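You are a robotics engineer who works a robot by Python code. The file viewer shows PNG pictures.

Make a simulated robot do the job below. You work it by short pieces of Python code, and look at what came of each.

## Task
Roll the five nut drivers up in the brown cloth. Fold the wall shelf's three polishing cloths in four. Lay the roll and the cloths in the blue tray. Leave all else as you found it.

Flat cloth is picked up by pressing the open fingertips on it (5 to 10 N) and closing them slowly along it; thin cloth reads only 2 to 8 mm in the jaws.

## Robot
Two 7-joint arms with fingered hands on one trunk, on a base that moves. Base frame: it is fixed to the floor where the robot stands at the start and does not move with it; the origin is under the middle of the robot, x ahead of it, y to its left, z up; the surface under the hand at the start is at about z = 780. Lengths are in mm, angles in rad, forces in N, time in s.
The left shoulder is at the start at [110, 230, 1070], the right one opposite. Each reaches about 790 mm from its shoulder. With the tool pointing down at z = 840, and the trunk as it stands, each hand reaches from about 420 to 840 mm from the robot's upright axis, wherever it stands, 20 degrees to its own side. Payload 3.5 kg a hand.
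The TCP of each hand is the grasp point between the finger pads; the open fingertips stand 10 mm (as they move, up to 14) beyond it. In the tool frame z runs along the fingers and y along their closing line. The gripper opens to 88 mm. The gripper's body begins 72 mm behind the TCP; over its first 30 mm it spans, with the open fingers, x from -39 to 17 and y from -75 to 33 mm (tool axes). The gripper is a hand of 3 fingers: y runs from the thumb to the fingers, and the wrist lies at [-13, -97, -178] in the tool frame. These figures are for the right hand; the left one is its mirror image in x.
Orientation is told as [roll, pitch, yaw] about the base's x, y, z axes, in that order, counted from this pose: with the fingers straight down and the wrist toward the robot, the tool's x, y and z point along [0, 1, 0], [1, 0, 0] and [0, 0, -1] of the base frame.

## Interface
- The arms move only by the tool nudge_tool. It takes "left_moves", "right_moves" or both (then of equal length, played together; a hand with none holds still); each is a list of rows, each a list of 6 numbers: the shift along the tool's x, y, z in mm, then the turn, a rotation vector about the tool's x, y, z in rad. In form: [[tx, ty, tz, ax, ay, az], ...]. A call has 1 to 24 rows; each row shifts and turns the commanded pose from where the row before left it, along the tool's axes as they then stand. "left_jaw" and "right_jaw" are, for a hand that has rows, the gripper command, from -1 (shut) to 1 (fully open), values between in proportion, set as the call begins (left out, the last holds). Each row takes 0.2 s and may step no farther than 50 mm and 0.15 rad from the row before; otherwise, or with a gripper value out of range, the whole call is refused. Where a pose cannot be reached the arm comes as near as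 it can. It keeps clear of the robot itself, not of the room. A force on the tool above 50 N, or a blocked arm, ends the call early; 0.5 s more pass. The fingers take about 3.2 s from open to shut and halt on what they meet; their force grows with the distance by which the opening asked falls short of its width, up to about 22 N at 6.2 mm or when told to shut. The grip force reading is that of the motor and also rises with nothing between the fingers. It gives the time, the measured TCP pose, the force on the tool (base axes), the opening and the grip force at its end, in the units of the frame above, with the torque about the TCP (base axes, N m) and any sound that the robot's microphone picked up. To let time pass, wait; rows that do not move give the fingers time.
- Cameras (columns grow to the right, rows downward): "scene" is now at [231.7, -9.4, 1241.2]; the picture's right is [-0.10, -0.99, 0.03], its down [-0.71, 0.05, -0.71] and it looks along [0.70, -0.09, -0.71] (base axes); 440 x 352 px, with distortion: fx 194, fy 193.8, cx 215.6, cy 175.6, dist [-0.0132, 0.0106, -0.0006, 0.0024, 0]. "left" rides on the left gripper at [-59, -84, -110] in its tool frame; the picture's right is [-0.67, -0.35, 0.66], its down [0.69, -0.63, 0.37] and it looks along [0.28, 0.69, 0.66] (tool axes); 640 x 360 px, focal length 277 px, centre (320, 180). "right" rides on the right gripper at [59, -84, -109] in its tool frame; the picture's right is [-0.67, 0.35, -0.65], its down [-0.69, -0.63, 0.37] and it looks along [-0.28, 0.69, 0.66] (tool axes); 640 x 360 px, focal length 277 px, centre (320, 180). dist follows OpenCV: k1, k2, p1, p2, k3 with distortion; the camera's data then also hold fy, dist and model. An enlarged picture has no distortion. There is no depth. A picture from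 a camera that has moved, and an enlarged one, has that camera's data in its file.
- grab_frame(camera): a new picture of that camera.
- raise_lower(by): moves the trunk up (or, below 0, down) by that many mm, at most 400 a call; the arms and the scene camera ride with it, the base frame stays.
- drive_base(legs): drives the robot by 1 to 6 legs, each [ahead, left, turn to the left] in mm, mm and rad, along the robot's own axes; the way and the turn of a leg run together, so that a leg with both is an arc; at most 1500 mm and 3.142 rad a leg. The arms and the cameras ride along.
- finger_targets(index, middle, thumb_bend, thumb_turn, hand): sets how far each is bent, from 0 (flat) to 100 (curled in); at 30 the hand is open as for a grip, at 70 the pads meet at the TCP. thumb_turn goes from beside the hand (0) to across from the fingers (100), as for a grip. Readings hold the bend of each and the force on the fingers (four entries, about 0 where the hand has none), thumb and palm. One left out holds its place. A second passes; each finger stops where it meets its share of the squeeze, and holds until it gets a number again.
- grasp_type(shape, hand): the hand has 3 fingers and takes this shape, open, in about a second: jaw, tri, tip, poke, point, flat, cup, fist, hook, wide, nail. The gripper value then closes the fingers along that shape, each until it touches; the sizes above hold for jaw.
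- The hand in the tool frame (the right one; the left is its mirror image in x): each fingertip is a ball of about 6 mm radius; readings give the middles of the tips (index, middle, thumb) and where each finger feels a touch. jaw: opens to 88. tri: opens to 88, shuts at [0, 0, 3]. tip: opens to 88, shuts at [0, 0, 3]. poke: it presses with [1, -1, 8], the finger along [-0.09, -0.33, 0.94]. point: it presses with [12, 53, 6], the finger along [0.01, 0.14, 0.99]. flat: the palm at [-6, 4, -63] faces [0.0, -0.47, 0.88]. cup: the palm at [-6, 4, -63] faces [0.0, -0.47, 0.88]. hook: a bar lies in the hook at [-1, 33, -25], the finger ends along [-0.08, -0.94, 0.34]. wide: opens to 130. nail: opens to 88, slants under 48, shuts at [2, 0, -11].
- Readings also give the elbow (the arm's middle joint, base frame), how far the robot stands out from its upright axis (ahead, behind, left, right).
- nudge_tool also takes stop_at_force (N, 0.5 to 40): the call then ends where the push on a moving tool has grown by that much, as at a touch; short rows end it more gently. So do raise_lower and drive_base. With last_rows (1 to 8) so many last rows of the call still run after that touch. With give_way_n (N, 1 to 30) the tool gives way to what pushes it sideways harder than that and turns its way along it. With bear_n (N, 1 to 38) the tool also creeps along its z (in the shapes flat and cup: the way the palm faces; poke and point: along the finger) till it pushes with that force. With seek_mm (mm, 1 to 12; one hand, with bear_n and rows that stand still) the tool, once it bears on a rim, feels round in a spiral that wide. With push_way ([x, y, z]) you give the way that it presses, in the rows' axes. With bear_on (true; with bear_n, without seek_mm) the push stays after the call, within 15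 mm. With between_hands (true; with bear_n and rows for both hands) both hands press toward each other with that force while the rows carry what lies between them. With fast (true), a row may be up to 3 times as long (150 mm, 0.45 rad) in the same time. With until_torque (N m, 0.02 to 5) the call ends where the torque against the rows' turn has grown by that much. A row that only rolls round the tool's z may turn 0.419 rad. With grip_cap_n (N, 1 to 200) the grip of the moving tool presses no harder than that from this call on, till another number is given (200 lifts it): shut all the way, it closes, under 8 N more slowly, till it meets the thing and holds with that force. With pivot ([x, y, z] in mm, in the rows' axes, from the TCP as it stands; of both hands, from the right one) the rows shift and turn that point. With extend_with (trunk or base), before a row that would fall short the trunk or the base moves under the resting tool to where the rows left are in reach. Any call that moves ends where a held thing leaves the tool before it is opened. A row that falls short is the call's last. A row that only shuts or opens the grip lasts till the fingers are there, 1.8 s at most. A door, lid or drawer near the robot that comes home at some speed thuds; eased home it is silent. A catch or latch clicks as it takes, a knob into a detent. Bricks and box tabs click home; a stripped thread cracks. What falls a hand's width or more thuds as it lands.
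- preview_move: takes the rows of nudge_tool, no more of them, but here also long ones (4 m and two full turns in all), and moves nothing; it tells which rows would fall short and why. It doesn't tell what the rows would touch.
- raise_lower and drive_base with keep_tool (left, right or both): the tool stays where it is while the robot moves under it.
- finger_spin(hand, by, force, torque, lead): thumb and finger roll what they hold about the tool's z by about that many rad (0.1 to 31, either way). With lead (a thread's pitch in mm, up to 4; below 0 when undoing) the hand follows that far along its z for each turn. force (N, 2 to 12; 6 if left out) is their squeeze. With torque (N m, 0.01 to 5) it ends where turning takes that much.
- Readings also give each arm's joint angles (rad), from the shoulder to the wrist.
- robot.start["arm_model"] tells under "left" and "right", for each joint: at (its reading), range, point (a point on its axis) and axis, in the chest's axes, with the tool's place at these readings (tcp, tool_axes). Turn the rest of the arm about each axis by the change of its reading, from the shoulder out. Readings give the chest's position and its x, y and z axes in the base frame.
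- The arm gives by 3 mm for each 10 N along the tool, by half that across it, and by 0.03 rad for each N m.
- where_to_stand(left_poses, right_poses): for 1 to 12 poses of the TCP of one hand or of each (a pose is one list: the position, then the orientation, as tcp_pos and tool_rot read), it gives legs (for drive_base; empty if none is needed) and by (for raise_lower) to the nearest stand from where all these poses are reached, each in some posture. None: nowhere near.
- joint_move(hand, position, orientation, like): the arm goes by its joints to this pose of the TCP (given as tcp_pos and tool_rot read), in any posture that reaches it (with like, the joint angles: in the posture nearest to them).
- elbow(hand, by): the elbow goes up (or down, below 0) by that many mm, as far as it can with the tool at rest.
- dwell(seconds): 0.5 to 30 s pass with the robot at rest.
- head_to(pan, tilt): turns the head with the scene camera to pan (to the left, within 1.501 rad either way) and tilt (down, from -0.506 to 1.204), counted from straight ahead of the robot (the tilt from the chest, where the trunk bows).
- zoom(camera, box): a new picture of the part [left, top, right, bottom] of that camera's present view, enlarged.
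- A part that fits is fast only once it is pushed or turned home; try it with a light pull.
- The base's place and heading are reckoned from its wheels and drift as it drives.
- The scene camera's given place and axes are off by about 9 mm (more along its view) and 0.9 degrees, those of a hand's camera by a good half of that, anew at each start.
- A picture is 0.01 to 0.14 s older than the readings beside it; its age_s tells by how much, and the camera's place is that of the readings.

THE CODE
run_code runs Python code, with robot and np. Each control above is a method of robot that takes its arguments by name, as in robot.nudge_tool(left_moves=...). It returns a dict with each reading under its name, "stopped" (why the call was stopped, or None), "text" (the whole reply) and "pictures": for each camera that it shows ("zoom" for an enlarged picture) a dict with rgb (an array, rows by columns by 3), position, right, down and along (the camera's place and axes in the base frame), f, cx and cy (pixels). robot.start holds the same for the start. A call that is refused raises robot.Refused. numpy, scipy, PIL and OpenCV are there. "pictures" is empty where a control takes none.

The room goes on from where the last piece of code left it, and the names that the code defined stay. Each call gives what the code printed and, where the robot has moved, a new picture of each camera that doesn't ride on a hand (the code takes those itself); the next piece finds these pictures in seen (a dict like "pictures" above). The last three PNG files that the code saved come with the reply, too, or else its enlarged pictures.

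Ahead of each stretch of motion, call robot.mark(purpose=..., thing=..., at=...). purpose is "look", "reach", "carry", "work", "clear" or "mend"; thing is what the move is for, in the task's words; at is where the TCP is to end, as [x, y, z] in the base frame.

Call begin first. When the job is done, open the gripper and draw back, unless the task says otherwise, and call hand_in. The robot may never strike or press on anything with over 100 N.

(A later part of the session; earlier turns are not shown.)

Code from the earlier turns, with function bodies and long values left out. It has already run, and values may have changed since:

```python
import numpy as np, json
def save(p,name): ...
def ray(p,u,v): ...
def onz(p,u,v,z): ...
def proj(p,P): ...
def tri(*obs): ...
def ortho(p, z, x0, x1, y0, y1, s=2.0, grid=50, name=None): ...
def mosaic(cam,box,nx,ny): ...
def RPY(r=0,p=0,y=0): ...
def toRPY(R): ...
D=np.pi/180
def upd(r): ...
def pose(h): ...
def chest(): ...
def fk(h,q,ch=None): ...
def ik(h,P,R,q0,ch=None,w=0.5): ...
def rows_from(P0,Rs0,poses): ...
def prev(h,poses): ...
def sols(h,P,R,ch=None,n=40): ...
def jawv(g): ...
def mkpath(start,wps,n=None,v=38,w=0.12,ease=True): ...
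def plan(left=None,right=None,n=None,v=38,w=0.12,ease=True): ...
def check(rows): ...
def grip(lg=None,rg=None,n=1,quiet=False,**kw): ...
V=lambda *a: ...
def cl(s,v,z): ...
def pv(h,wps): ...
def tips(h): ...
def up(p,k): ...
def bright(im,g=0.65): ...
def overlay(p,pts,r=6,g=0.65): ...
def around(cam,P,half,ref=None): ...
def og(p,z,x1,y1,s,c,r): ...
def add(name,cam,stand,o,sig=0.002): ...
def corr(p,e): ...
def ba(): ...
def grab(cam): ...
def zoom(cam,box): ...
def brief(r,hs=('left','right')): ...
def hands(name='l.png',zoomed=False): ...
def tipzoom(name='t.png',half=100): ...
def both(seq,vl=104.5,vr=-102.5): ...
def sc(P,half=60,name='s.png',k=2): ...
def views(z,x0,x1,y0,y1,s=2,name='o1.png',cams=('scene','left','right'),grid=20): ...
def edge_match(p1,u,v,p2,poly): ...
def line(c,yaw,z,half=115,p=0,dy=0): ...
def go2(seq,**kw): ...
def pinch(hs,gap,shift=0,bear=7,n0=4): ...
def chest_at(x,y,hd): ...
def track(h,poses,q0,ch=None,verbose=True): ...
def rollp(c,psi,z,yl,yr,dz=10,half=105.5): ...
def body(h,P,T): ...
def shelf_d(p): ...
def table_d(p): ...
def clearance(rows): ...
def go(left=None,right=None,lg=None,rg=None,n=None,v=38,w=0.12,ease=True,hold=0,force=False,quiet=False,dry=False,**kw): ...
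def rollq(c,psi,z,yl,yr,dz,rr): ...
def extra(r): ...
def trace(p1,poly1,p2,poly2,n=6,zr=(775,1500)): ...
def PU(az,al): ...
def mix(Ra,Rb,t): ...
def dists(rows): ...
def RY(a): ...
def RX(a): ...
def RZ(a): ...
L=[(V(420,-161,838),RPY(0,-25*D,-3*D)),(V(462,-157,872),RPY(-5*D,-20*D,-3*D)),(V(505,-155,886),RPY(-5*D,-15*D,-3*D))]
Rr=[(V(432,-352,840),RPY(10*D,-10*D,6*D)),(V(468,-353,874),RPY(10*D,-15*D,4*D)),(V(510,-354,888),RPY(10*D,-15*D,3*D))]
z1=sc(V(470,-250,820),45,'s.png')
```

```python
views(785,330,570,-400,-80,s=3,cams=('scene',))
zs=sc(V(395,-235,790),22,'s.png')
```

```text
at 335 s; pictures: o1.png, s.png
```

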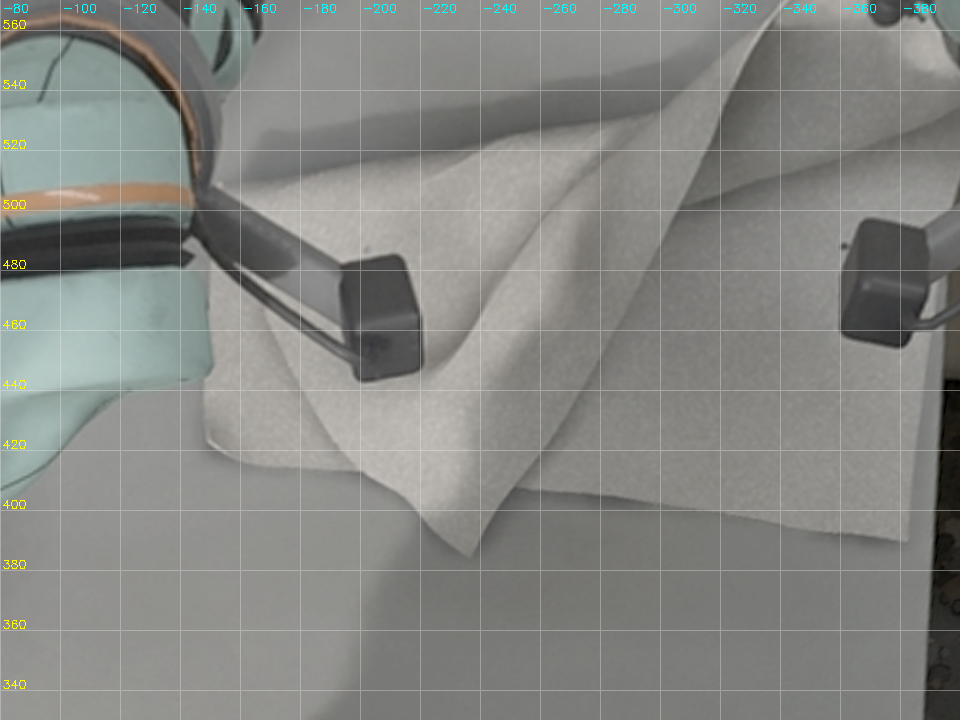

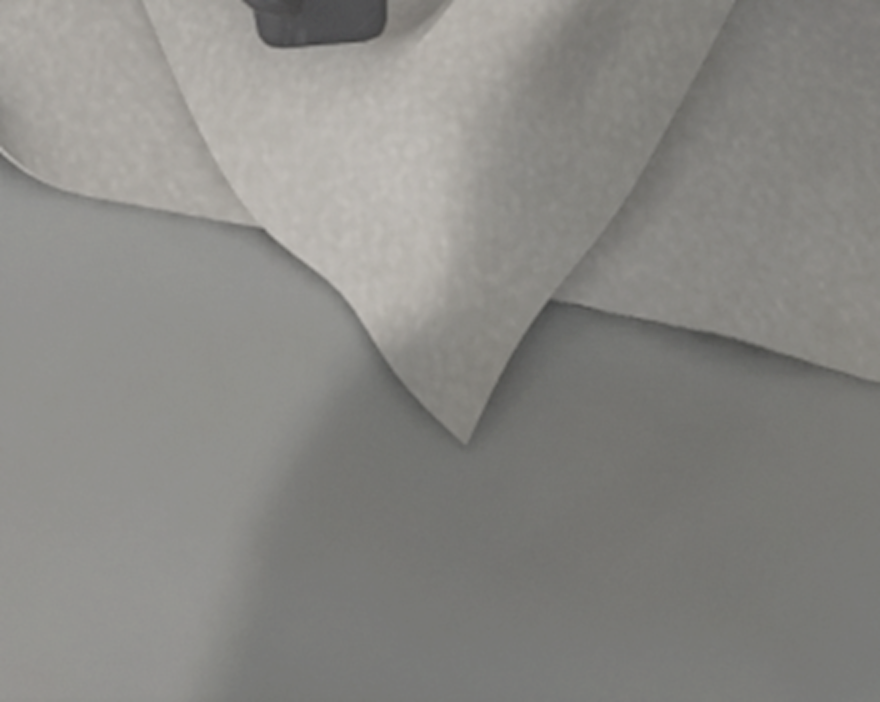

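```python
robot.mark(purpose="mend",thing="white polishing cloth, fallen corner",at=[385,-233,830])
L=[(V(440,-190,870),RPY(0,-22*D,0)),(V(385,-230,832),RPY(0,-28*D,0))]
r=go(left=L,lg=30,hold=1)
zs=sc(V(395,-235,790),22,'s.png'); zl=up(around('left',V(400,-237,790),90),1.5); save(bright(zl['rgb']),'t.png'); l,rr=hands()
```

```text
t=336.7 stopped=None
 l p=[384.9, -231.0, 832.3] rpy=[  0.  -28.1  -0.1] F=[-0.8, 0.0, 3.1] gap=31.3 gf=0.1 ff=[0.0, 0.0, 0.0, 0.0, 0.0, 0.0] q=[ 0.08  0.05 -1.03  1.41 -0.74 -1.25  1.88] el=[85.0, 27.0, 1023.0]
at 337 s; pictures: scene, s.png, t.png, l.png
```

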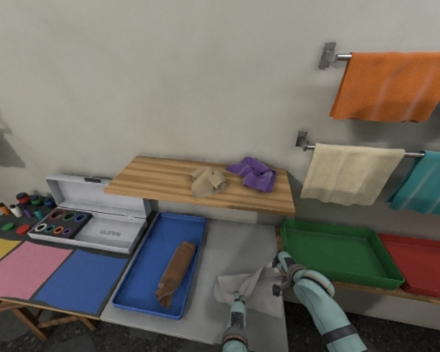

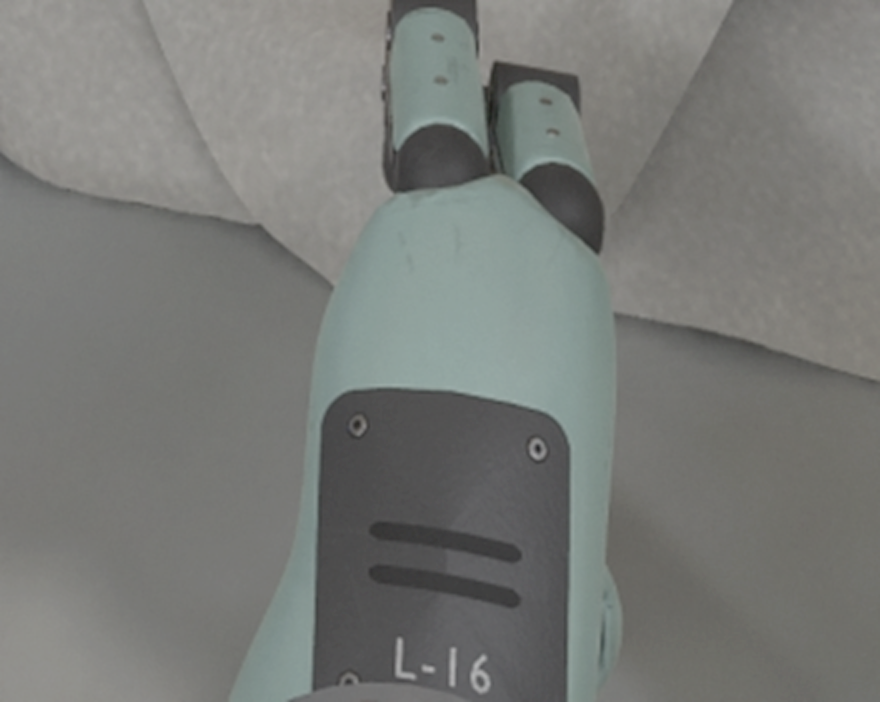

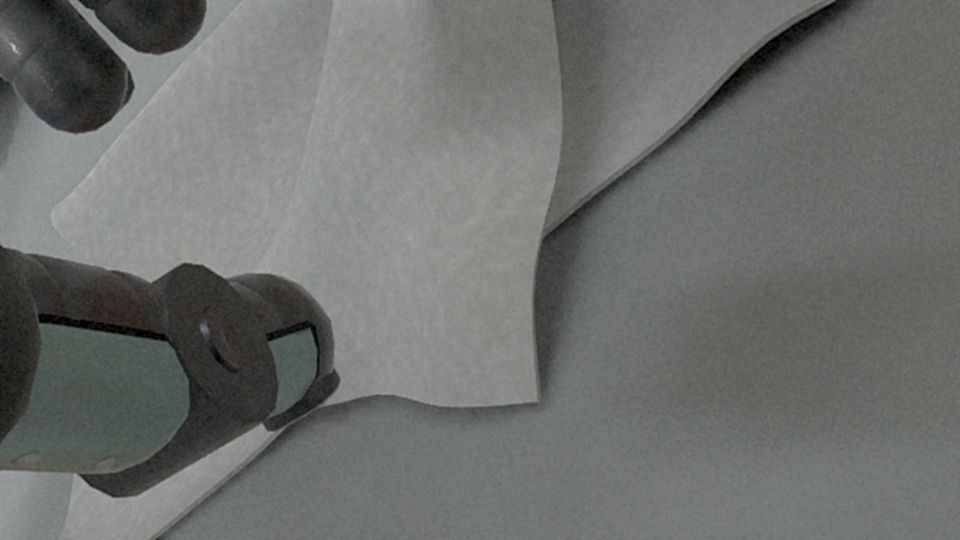

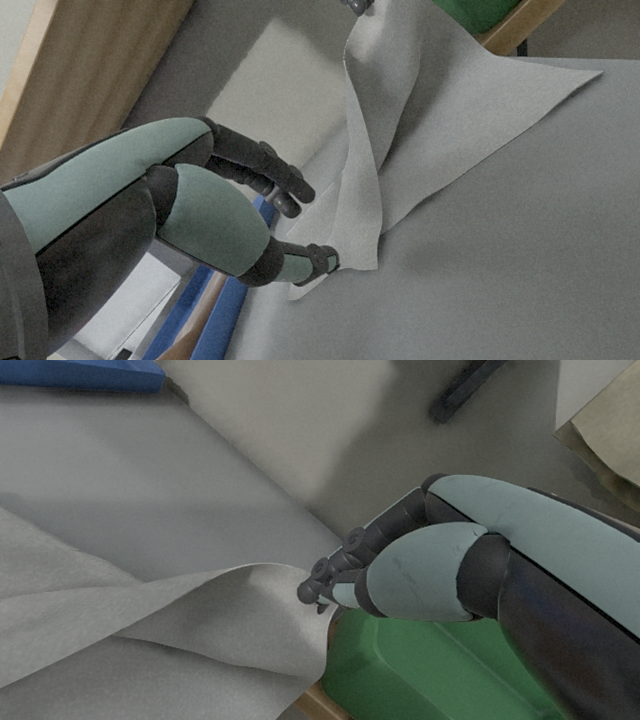

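```python
print(tri((z1,404,652),(zl,539,401)))
trace(z1,[(404,652),(425,612),(447,581),(480,535),(520,465)],zl,[(539,401),(533,300),(543,236),(562,130),(552,0)],6)
trace(z1,[(404,652),(372,616),(345,580),(305,548)],zl,[(539,401),(450,407),(385,394),(330,405)],4)
for uv in [(543,236),(650,155),(835,2),(270,442),(165,538)]: print(onz(zl,*uv,784).round(1))
```

```text
(array([ 384.62, -236.09,  783.64]), [0.7, 0.7])
[404. 652.] [ 384.7 -236.6  784.5] 0.0
[424. 613.] [ 396.  -243.3  788.4] 0.1
[450. 577.] [ 407.3 -252.1  791. ] 0.1
[476. 541.] [ 417.1 -260.6  797.7] 0.0
[498. 503.] [ 429.3 -265.2  796.6] 8.2
[520. 465.] [ 442.4 -268.4  792.4] 20.0
[404. 652.] [ 384.6 -236.1  783.6] 1.3
[372. 616.] [ 396.6 -225.5  778.2] 0.0
[343. 578.] [ 407.9 -214.7  776.9] 0.0
[305. 548.] [ 415.5 -201.2  779.8] 1.7
[ 406.9 -242.8  784. ]
[ 405.  -259.5  784. ]
[ 403.9 -286.6  784. ]
[ 412.6 -194.   784. ]
[ 411.9 -172.5  784. ]
at 337 s; pictures: none, as the robot has not moved
```

```python
robot.mark(purpose="mend",thing="white polishing cloth, fallen corner",at=[407,-226,790])
yaw=28; c=V(np.cos(yaw*D),np.sin(yaw*D),0); T=V(388.5,-235.5,0)+22*c
RL=RPY(0,0,yaw*D); print(T)
L=[(V(T[0]-4,T[1],815),mix(pose('left')[1],RL,0.8)),(V(T[0],T[1],800),RL),(V(T[0],T[1],791),RL)]
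Rr=[(V(508,-352,886),RPY(35*D,-10*D,0))]
ok=go(left=L,right=Rr,dry=True)
if ok:
    r=go(left=L,right=Rr,lg=31,v=14,hold=1); print(tips('left'))
    a,b=tipzoom('t.png',120)
```

```text
[ 407.92 -225.17    0.  ]
PREVIEW: every row is in reach clearance (shelf,table,wall) {'left': (214, 56, 347), 'right': (119, 125, 245)} rows 8
t=340.0 stopped=None
 l p=[408.5, -225.2, 791.2] rpy=[ 0.  -0.2 28.3] F=[-0.7, -0.7, 3.0] gap=30.0 gf=0.0 ff=[0.0, 0.0, 0.1, 0.1, 0.0, 0.0] q=[ 0.52 -0.   -1.16  1.12  0.36 -1.74  2.36] el=[206.0, -11.0, 1065.0]
 r p=[508.1, -352.8, 886.1] rpy=[35.2 -9.9 -0.2] F=[1.7, -1.6, 0.2] gap=0.0 gf=21.8 ff=[0.0, 0.1, 0.1, 0.1, 0.0, 0.0] q=[ 0.23  0.41 -0.43  1.45  0.99 -0.62  0.46] el=[118.0, -551.0, 1056.0]
[[ 429.56 -219.99  787.08]
 [ 422.52 -207.54  788.28]
 [ 389.23 -235.58  788.21]]
at 340 s; pictures: scene, t.png
```

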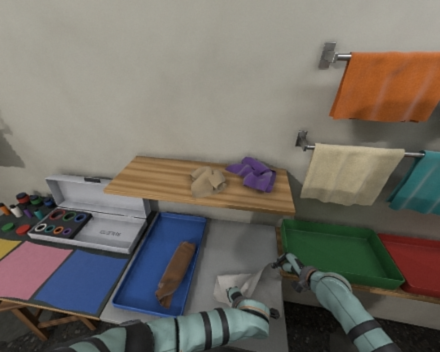

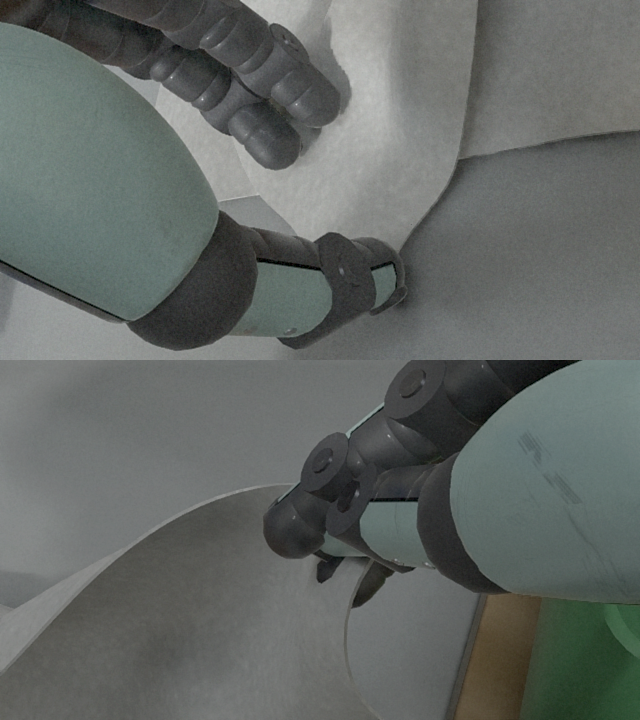

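```python
r=pinch(('left',),30,bear=6,n0=3)
zl=up(around('left',pose('left')[0],100),1.5); save(bright(zl['rgb']),'t.png')
```

```text
pressed [([408.3, -225.2, 790.4], [-0.6, -0.1, 5.1], 31.9)]
left_mean force: [-0.66, -1.16, 5.69]
right_mean force: [1.62, -1.81, 0.19]
t=344.4 stopped=None
 l p=[408.3, -225.7, 791.7] rpy=[-0.1 -0.2 28.2] F=[-0.4, -1.5, 5.7] gap=0.0 gf=22.1 ff=[0.0, 0.0, 0.0, 0.1, 0.0, 0.0] q=[ 0.52 -0.   -1.16  1.12  0.36 -1.74  2.36] el=[206.0, -11.0, 1065.0]
at 344 s; pictures: scene, t.png
```

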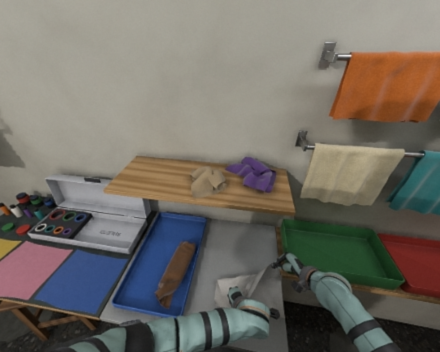

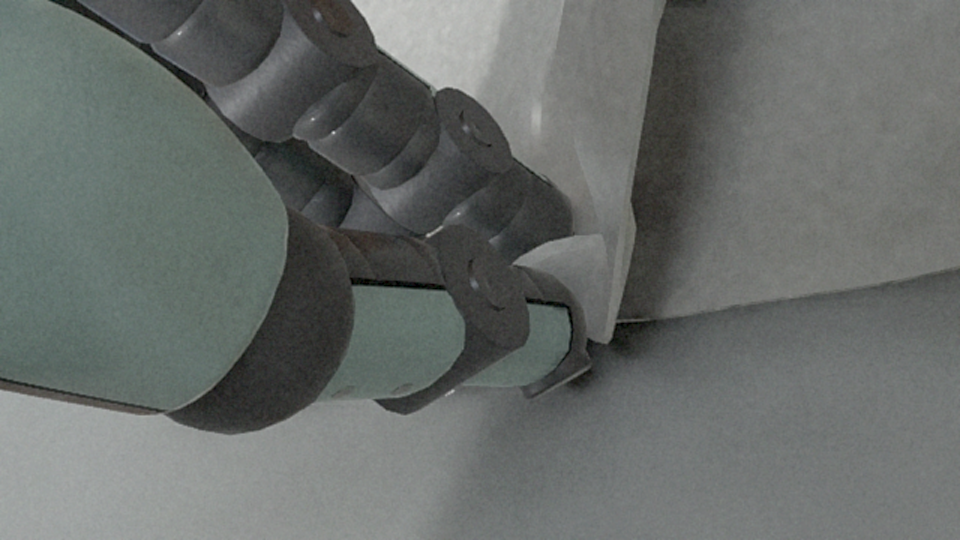

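```python
robot.mark(purpose="work",thing="white polishing cloth, first fold",at=[425,-207,830])
r=go(left=[(V(412,-220,810),RPY(0,0,24*D)),(V(425,-207,830),RPY(0,-3*D,15*D))],v=16,hold=1)
l,rr=hands(); z1=sc(V(470,-250,820),45,'s.png')
```

```text
t=346.0 stopped=None
 l p=[425.2, -206.3, 828.0] rpy=[ 0.1 -2.8 14.9] F=[-1.6, -0.3, 0.6] gap=0.0 gf=22.4 ff=[0.1, 0.1, 0.0, 0.0, 0.1, 0.1] q=[ 0.54  0.18 -1.19  1.4   0.38 -1.72  2.16] el=[221.0, 41.0, 1069.0]
at 346 s; pictures: scene, l.png, s.png
```

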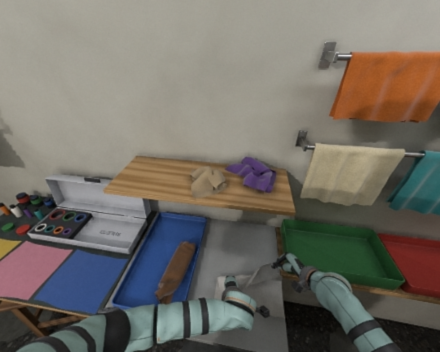

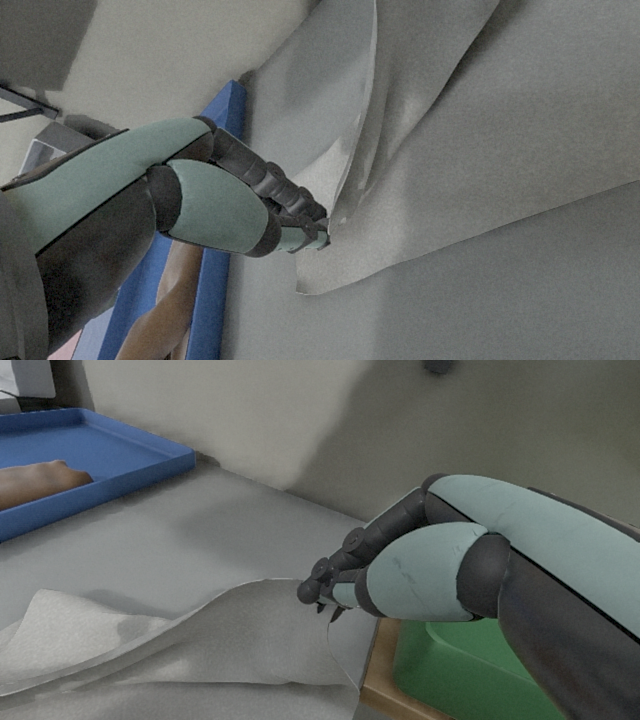

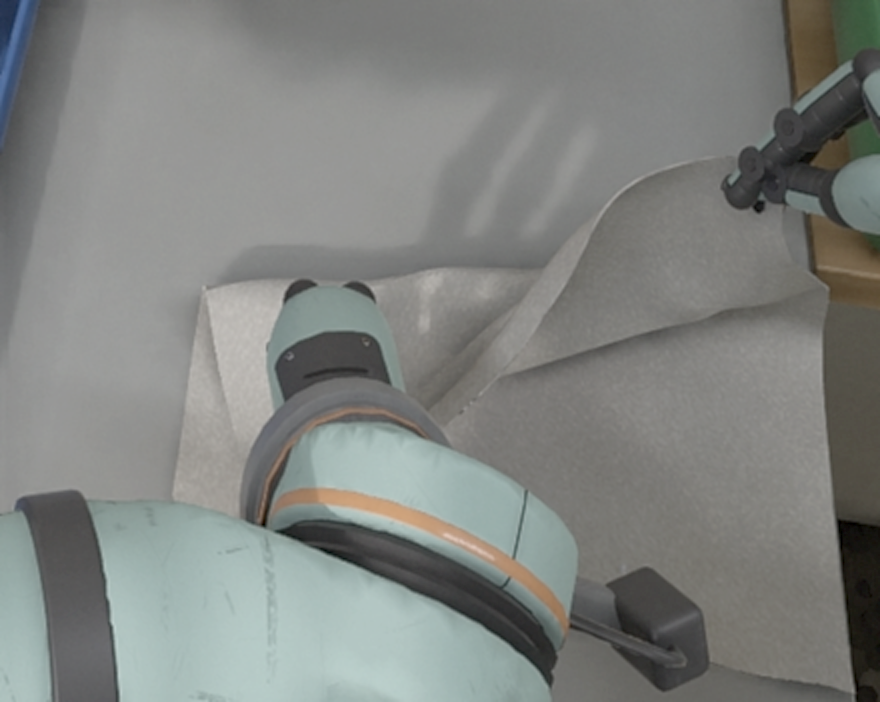

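```python
robot.mark(purpose="work",thing="white polishing cloth, first fold",at=[535,-250,885])
L=[(V(480,-172,872),RPY(-8*D,-5*D,0)),(V(545,-152,884),RPY(-15*D,-8*D,-15*D))]
Rr=[(V(530,-348,884),RPY(35*D,-10*D,0))]
r=go(left=L,right=Rr,v=22,hold=1)
z1=sc(V(470,-250,820),45,'s.png'); l,rr=hands(); views(785,330,600,-400,-80,s=3,cams=('scene',))
```

```text
t=348.4 stopped=None
 l p=[544.8, -150.8, 883.6] rpy=[-14.8  -7.7 -15. ] F=[-1.6, 0.3, 1.6] gap=0.0 gf=22.1 ff=[0.0, 0.0, 0.0, 0.1, 0.0, 0.1] q=[ 0.86  0.63 -1.36  1.4   0.44 -0.63  1.59] el=[297.0, 147.0, 1169.0]
 r p=[529.6, -347.6, 884.2] rpy=[34.8 -9.8  0.3] F=[1.6, -0.5, 1.0] gap=0.0 gf=21.6 ff=[0.0, 0.0, 0.1, 0.1, 0.1, 0.0] q=[ 0.31  0.4  -0.45  1.36  1.03 -0.6   0.42] el=[140.0, -545.0, 1061.1]
at 348 s; pictures: scene, s.png, l.png, o1.png
```

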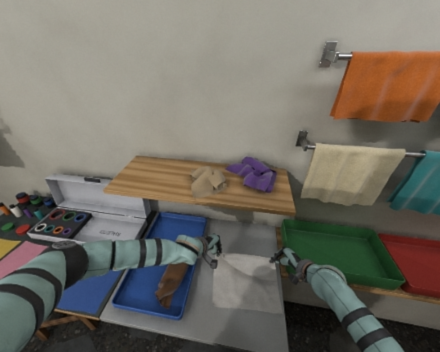

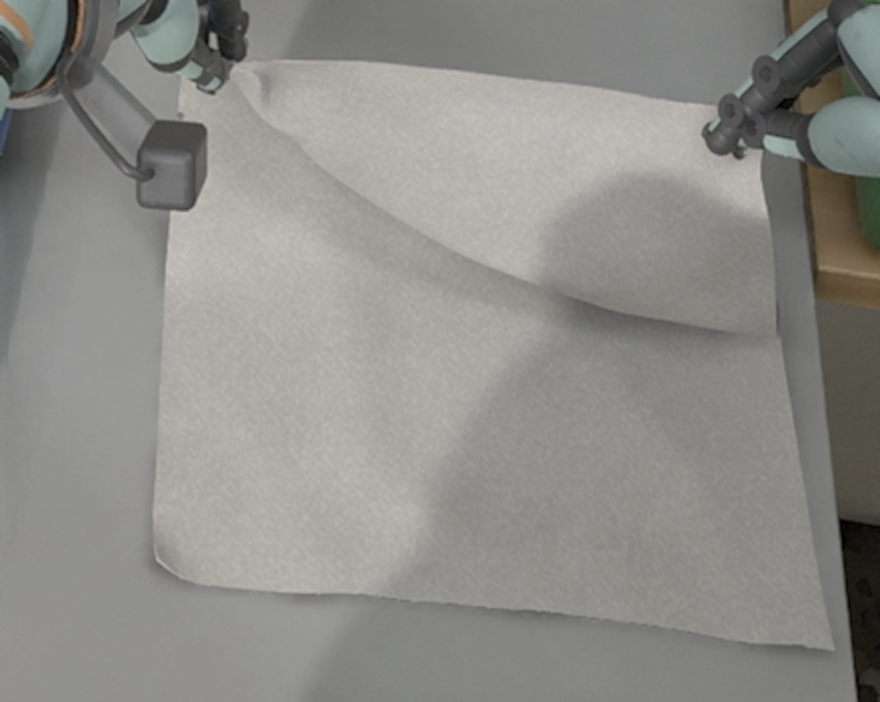

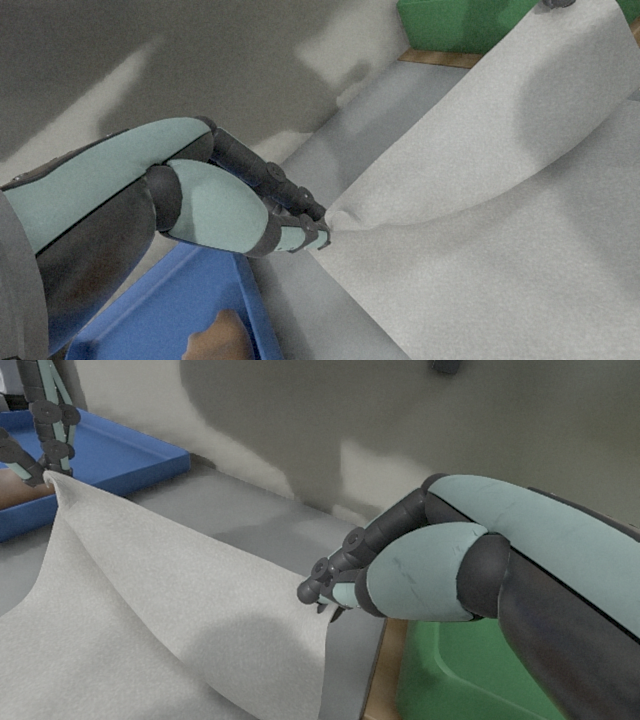

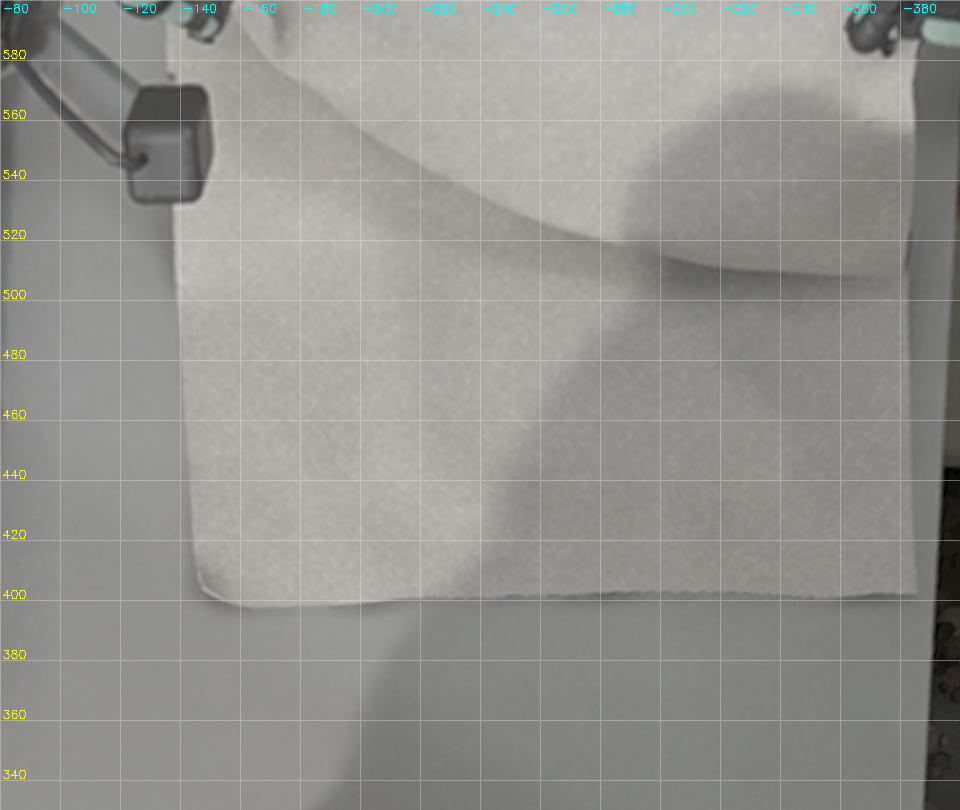

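```python
robot.mark(purpose="work",thing="white polishing cloth, first fold",at=[412,-264,798])
L=[(V(500,-157,878),RPY(-13*D,-8*D,-15*D)),(V(452,-162,846),RPY(-10*D,-8*D,-15*D)),(V(414,-165,798),RPY(-6*D,-6*D,-15*D))]
Rr=[(V(497,-355,880),RPY(32*D,-12*D,0)),(V(452,-361,848),RPY(28*D,-16*D,3*D)),(V(414,-364,801),RPY(22*D,-20*D,6*D))]
r=go(left=L,right=Rr,v=20,hold=1)
z1=sc(V(460,-262,790),45,'s.png'); l,rr=hands(); views(786,340,580,-400,-80,s=3,cams=('scene',))
```

```text
t=351.2 stopped=None
 l p=[414.3, -166.1, 797.8] rpy=[ -6.3  -6.6 -15.2] F=[-0.7, -0.8, 1.9] gap=0.0 gf=22.2 ff=[0.0, 0.0, 0.0, 0.1, 0.0, 0.0] q=[ 0.52  0.51 -1.34  1.54  0.09 -0.98  1.76] el=[220.0, 138.0, 1089.0]
 r p=[414.1, -364.2, 800.3] rpy=[ 22.2 -20.1   5.9] F=[-0.4, -1.4, 2.8] gap=0.0 gf=22.3 ff=[0.1, 0.0, 0.0, 0.0, 0.0, 0.0] q=[-0.03  0.42 -0.54  1.46  0.68 -0.19  0.17] el=[33.0, -550.0, 1041.0]
at 351 s; pictures: scene, s.png, l.png, o1.png
```

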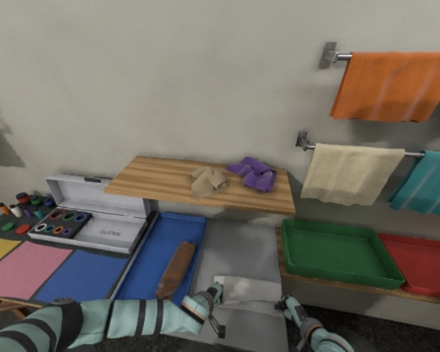

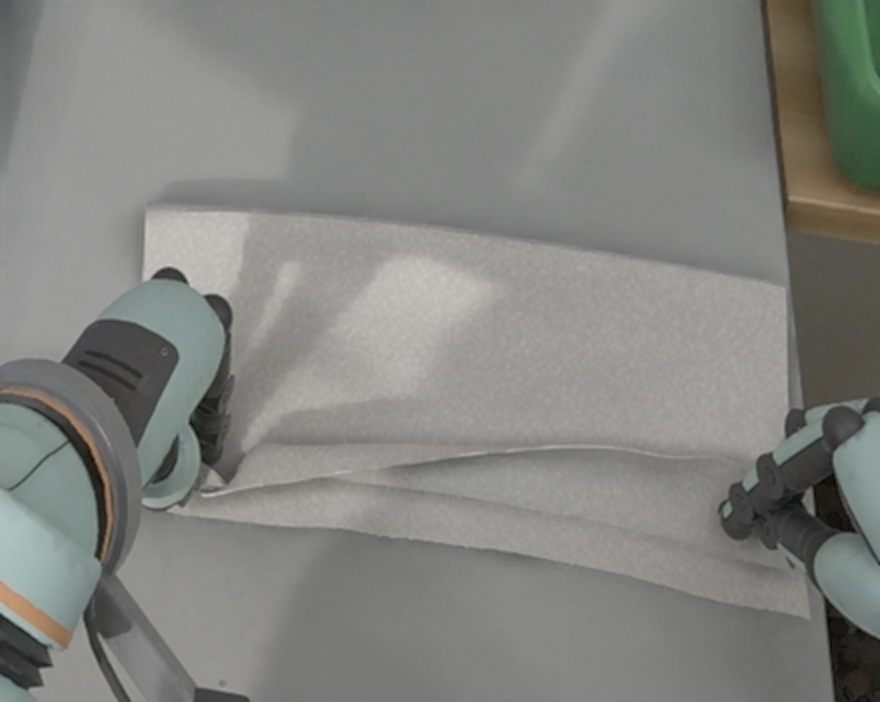

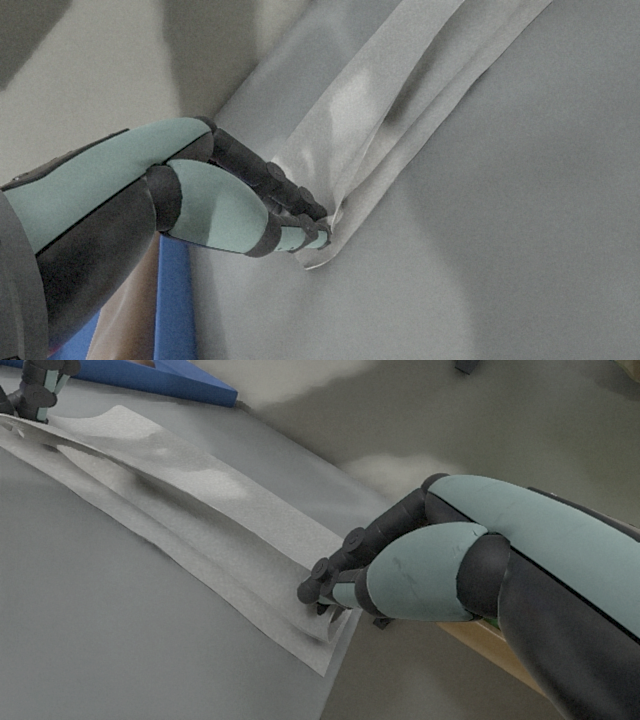

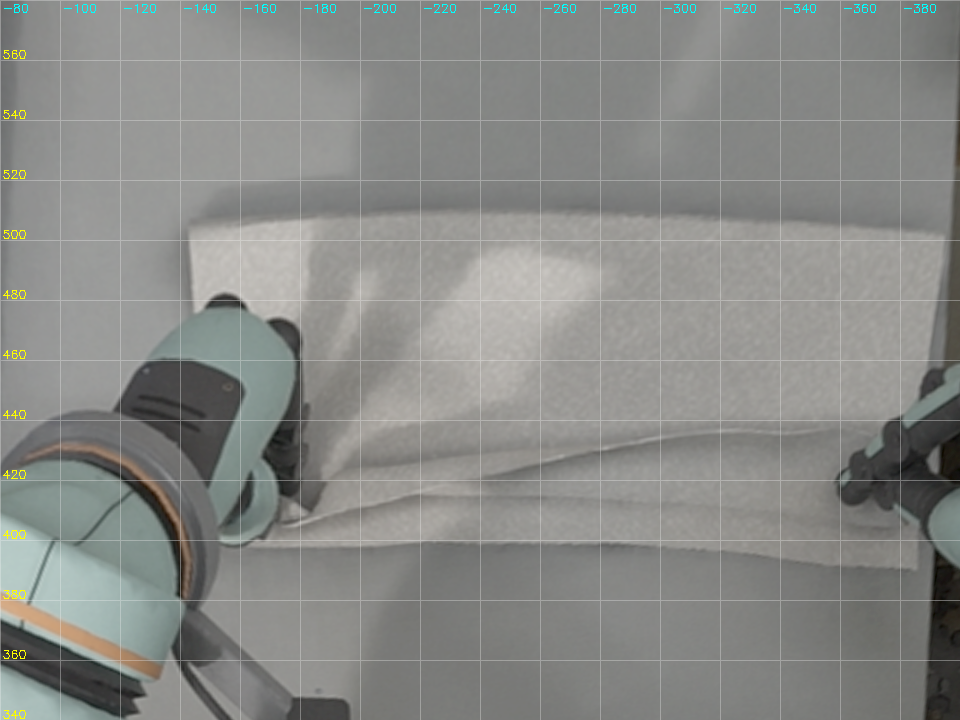

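```python
a,b=tipzoom('t.png',90); zs=sc(V(420,-350,795),16,'s.png')
```

```text
at 351 s; pictures: t.png, s.png
```

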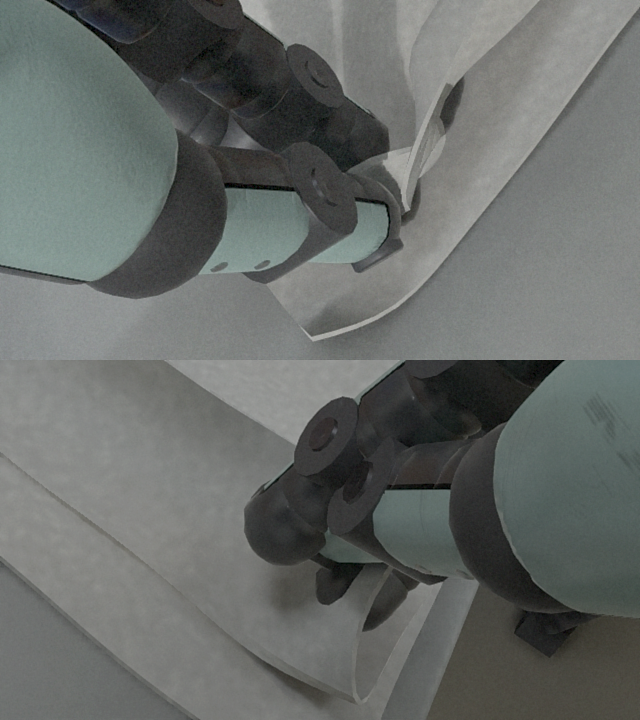

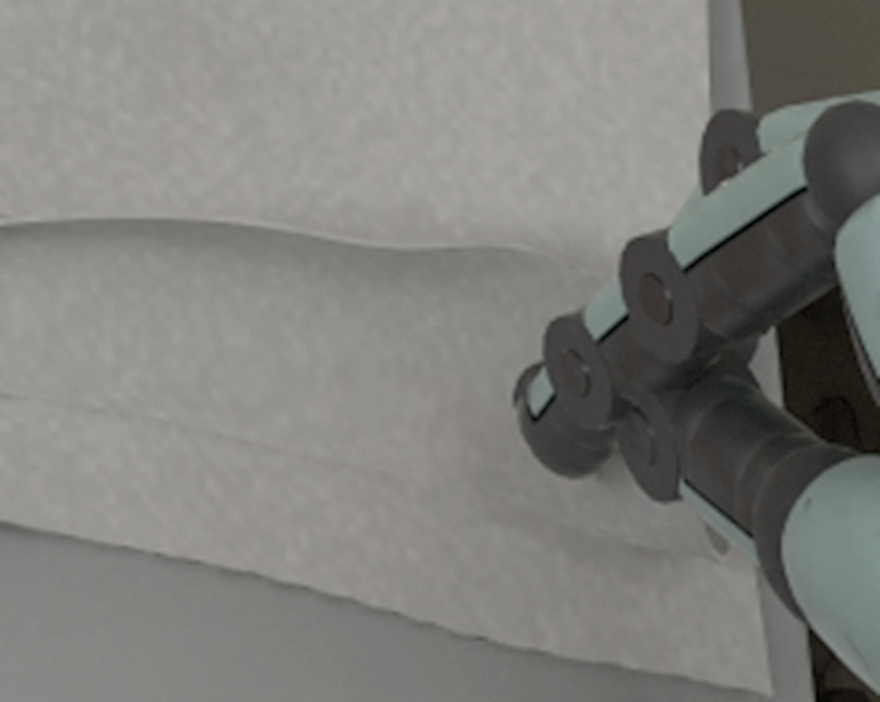

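```python
robot.mark(purpose="clear",thing="white polishing cloth",at=[412,-264,798])
r=go(left=[(V(413,-165,795),RPY(-4*D,0,-15*D))],right=[(V(419,-361,806),RPY(15*D,-8*D,6*D))],lg=26,rg=46,n=4,hold=5)
z1=sc(V(460,-262,790),45,'s.png'); a,b=tipzoom('t.png',130); print(tips('right'))
```

```text
>> left_mean force: [-1.43, -0.64, 1.51]
right_mean force: [0.19, -1.64, -0.63]
t=353.0 stopped=None
 l p=[413.1, -164.8, 794.3] rpy=[ -4.    0.1 -14.8] F=[-1.6, -0.6, 1.7] gap=26.6 gf=0.0 ff=[0.0, 0.0, 0.0, 0.0, 0.0, 0.0] q=[ 0.59  0.49 -1.37  1.51  0.31 -1.06  1.7 ] el=[238.0, 128.0, 1097.0]
 r p=[419.0, -361.1, 806.1] rpy=[14.8 -8.1  6. ] F=[0.2, -1.5, -0.7] gap=46.4 gf=0.0 ff=[0.1, 0.0, 0.1, 0.1, 0.1, 0.0] q=[-0.04  0.23 -0.35  1.56  0.53 -0.72  0.35] el=[34.0, -501.0, 1027.0]
[[ 446.54 -352.88  808.49]
 [ 449.6  -366.02  804.53]
 [ 389.5  -363.93  799.25]]
at 353 s; pictures: scene, s.png, t.png
```

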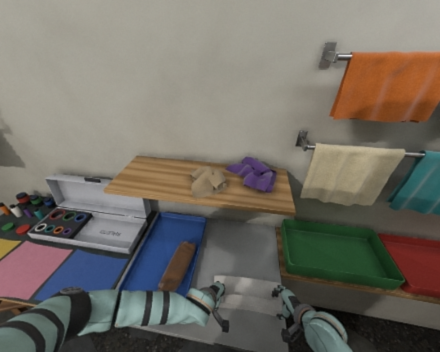

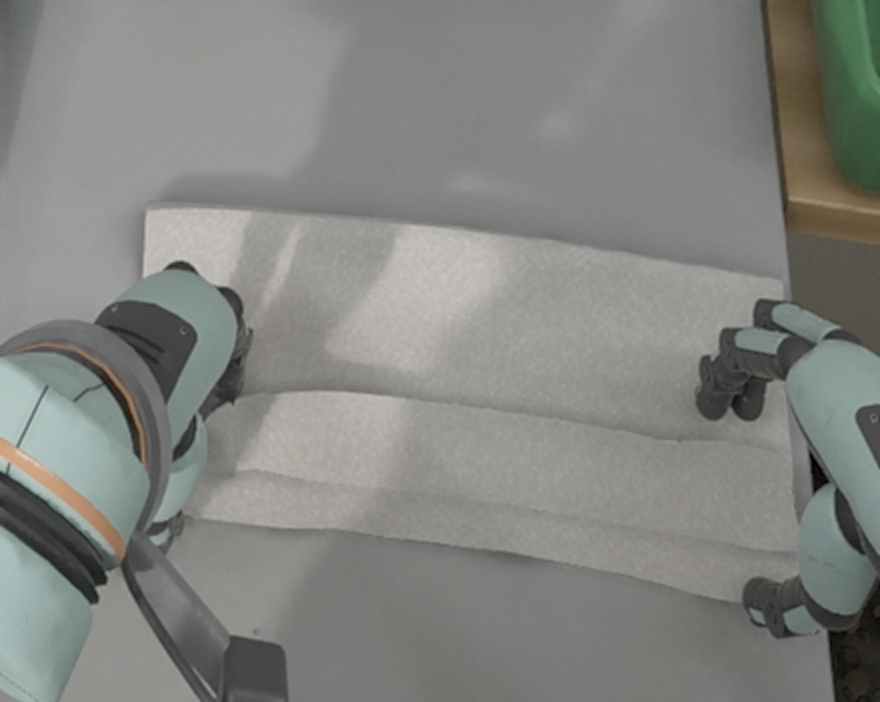

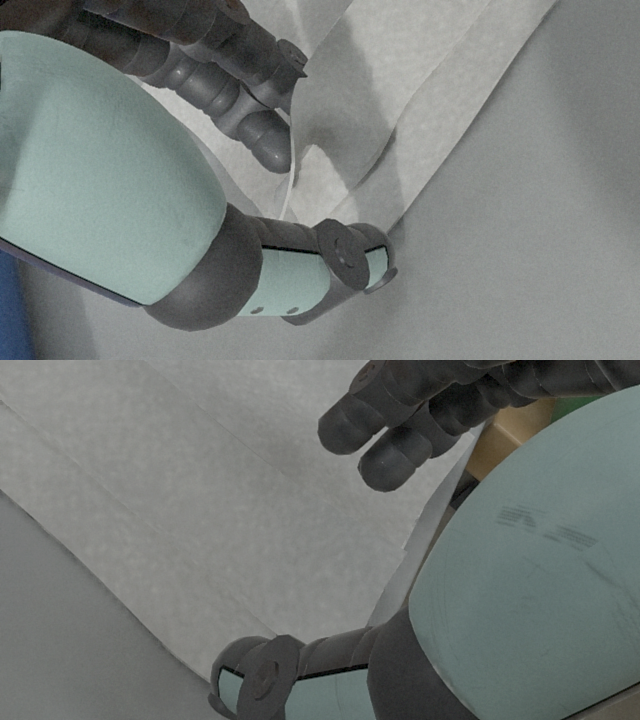

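```python
robot.mark(purpose="work",thing="white polishing cloth, smooth the edge",at=[375,-215,799])
RL=RPY(0,6*D,-15*D)
L=[(V(395,-170,799),RL),(V(378,-190,799),RL),(V(378,-220,799),RL)]
Rr=[(V(430,-372,830),RPY(25*D,-5*D,6*D))]
r=go(left=L,right=Rr,v=14,hold=1); print(tips('left'))
z1=sc(V(460,-262,790),45,'s.png'); l,rr=hands()
```

```text
t=355.1 stopped=None
 l p=[377.8, -220.1, 799.6] rpy=[  0.2   6.2 -15. ] F=[-1.6, 0.0, 0.4] gap=26.6 gf=0.0 ff=[0.0, 0.0, 0.0, 0.1, 0.0, 0.1] q=[ 0.61  0.31 -1.37  1.48  0.49 -1.32  1.7 ] el=[241.0, 75.0, 1085.0]
 r p=[430.0, -372.0, 830.3] rpy=[24.8 -5.   6.1] F=[0.8, -1.0, -0.3] gap=46.2 gf=0.0 ff=[0.0, 0.0, 0.1, 0.0, 0.1, 0.0] q=[ 0.04  0.37 -0.37  1.56  0.89 -0.77  0.34] el=[57.0, -541.0, 1040.0]
[[ 393.83 -230.29  795.1 ]
 [ 397.92 -215.75  794.02]
 [ 358.27 -214.65  799.99]]
at 355 s; pictures: scene, s.png, l.png
```

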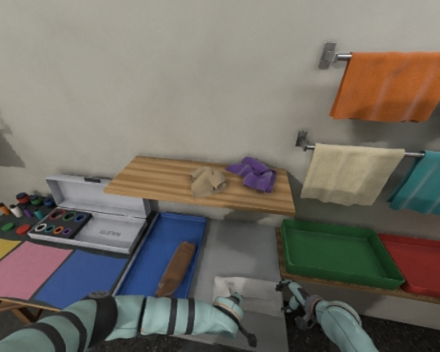

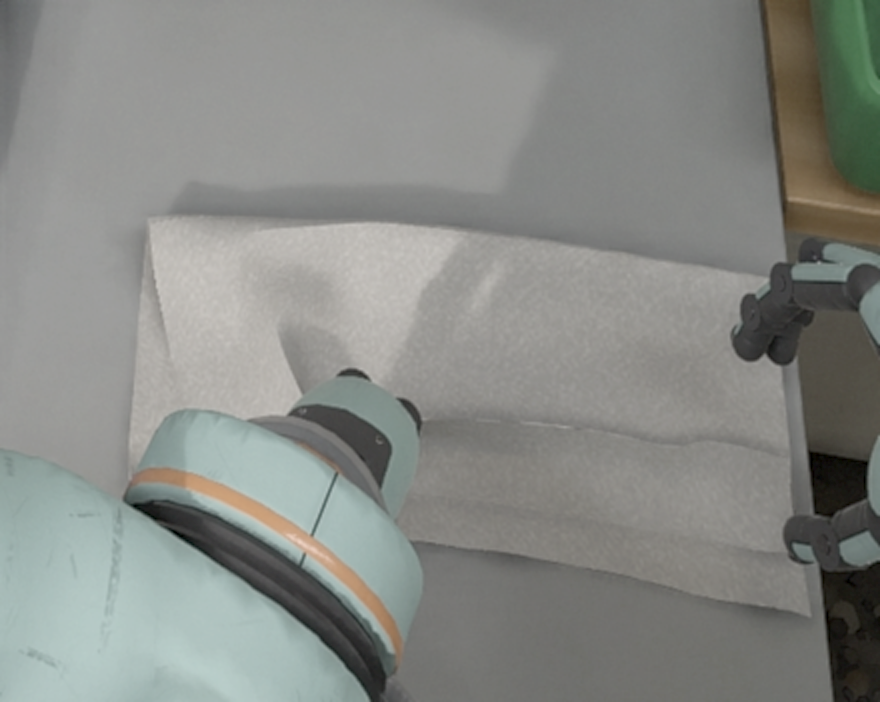

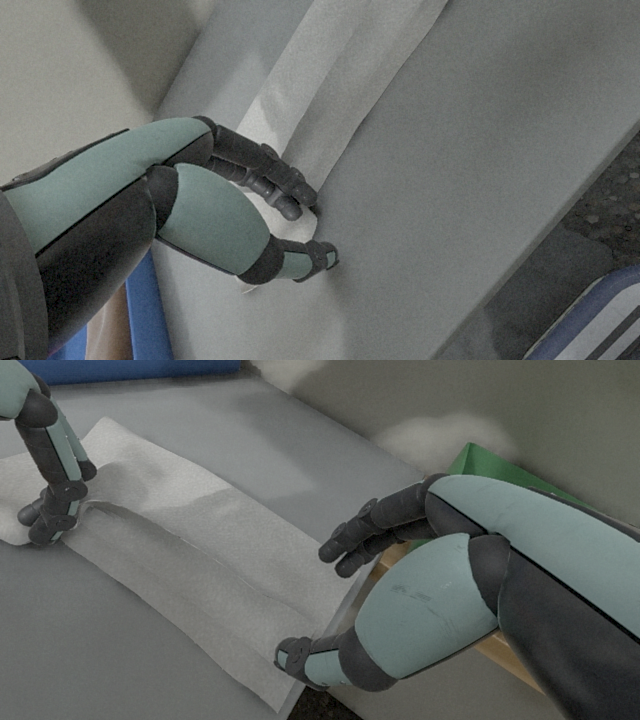

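```python
zr=up(zoom('right',[0,70,230,200]),1.5); zl=up(zoom('left',[220,120,420,320]),1.5)
save(bright(np.vstack([zr['rgb'],zl['rgb']])),'l.png')
```

```text
at 355 s; pictures: l.png
```

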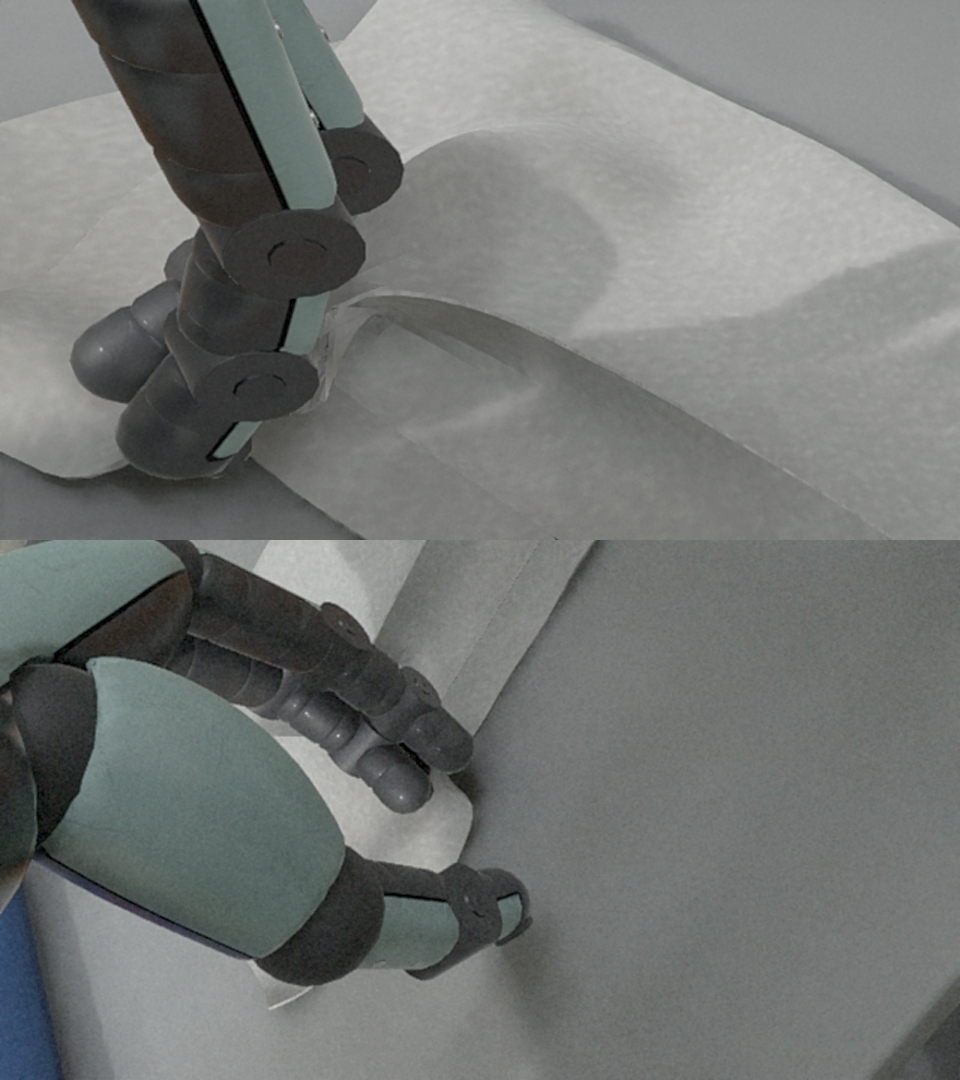

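```python
robot.mark(purpose="mend",thing="white polishing cloth, upper edge",at=[375,-165,840])
L=[(V(374,-212,820),RPY(0,3*D,-15*D)),(V(372,-160,840),RPY(-15*D,-10*D,-20*D))]
r=go(left=L,lg=34,v=25,hold=1)
z1=sc(V(460,-262,790),45,'s.png'); l,rr=hands(); views(786,340,580,-400,-80,s=3,cams=('scene',))
```

```text
t=356.9 stopped=None
 l p=[371.7, -159.2, 838.9] rpy=[-15.3 -10.1 -20. ] F=[-1.8, -0.1, 1.9] gap=33.0 gf=0.1 ff=[0.1, 0.0, 0.1, 0.1, 0.0, 0.1] q=[ 0.47  0.7  -1.37  1.8  -0.04 -0.84  1.83] el=[203.0, 191.0, 1108.0]
at 357 s; pictures: scene, s.png, l.png, o1.png
```

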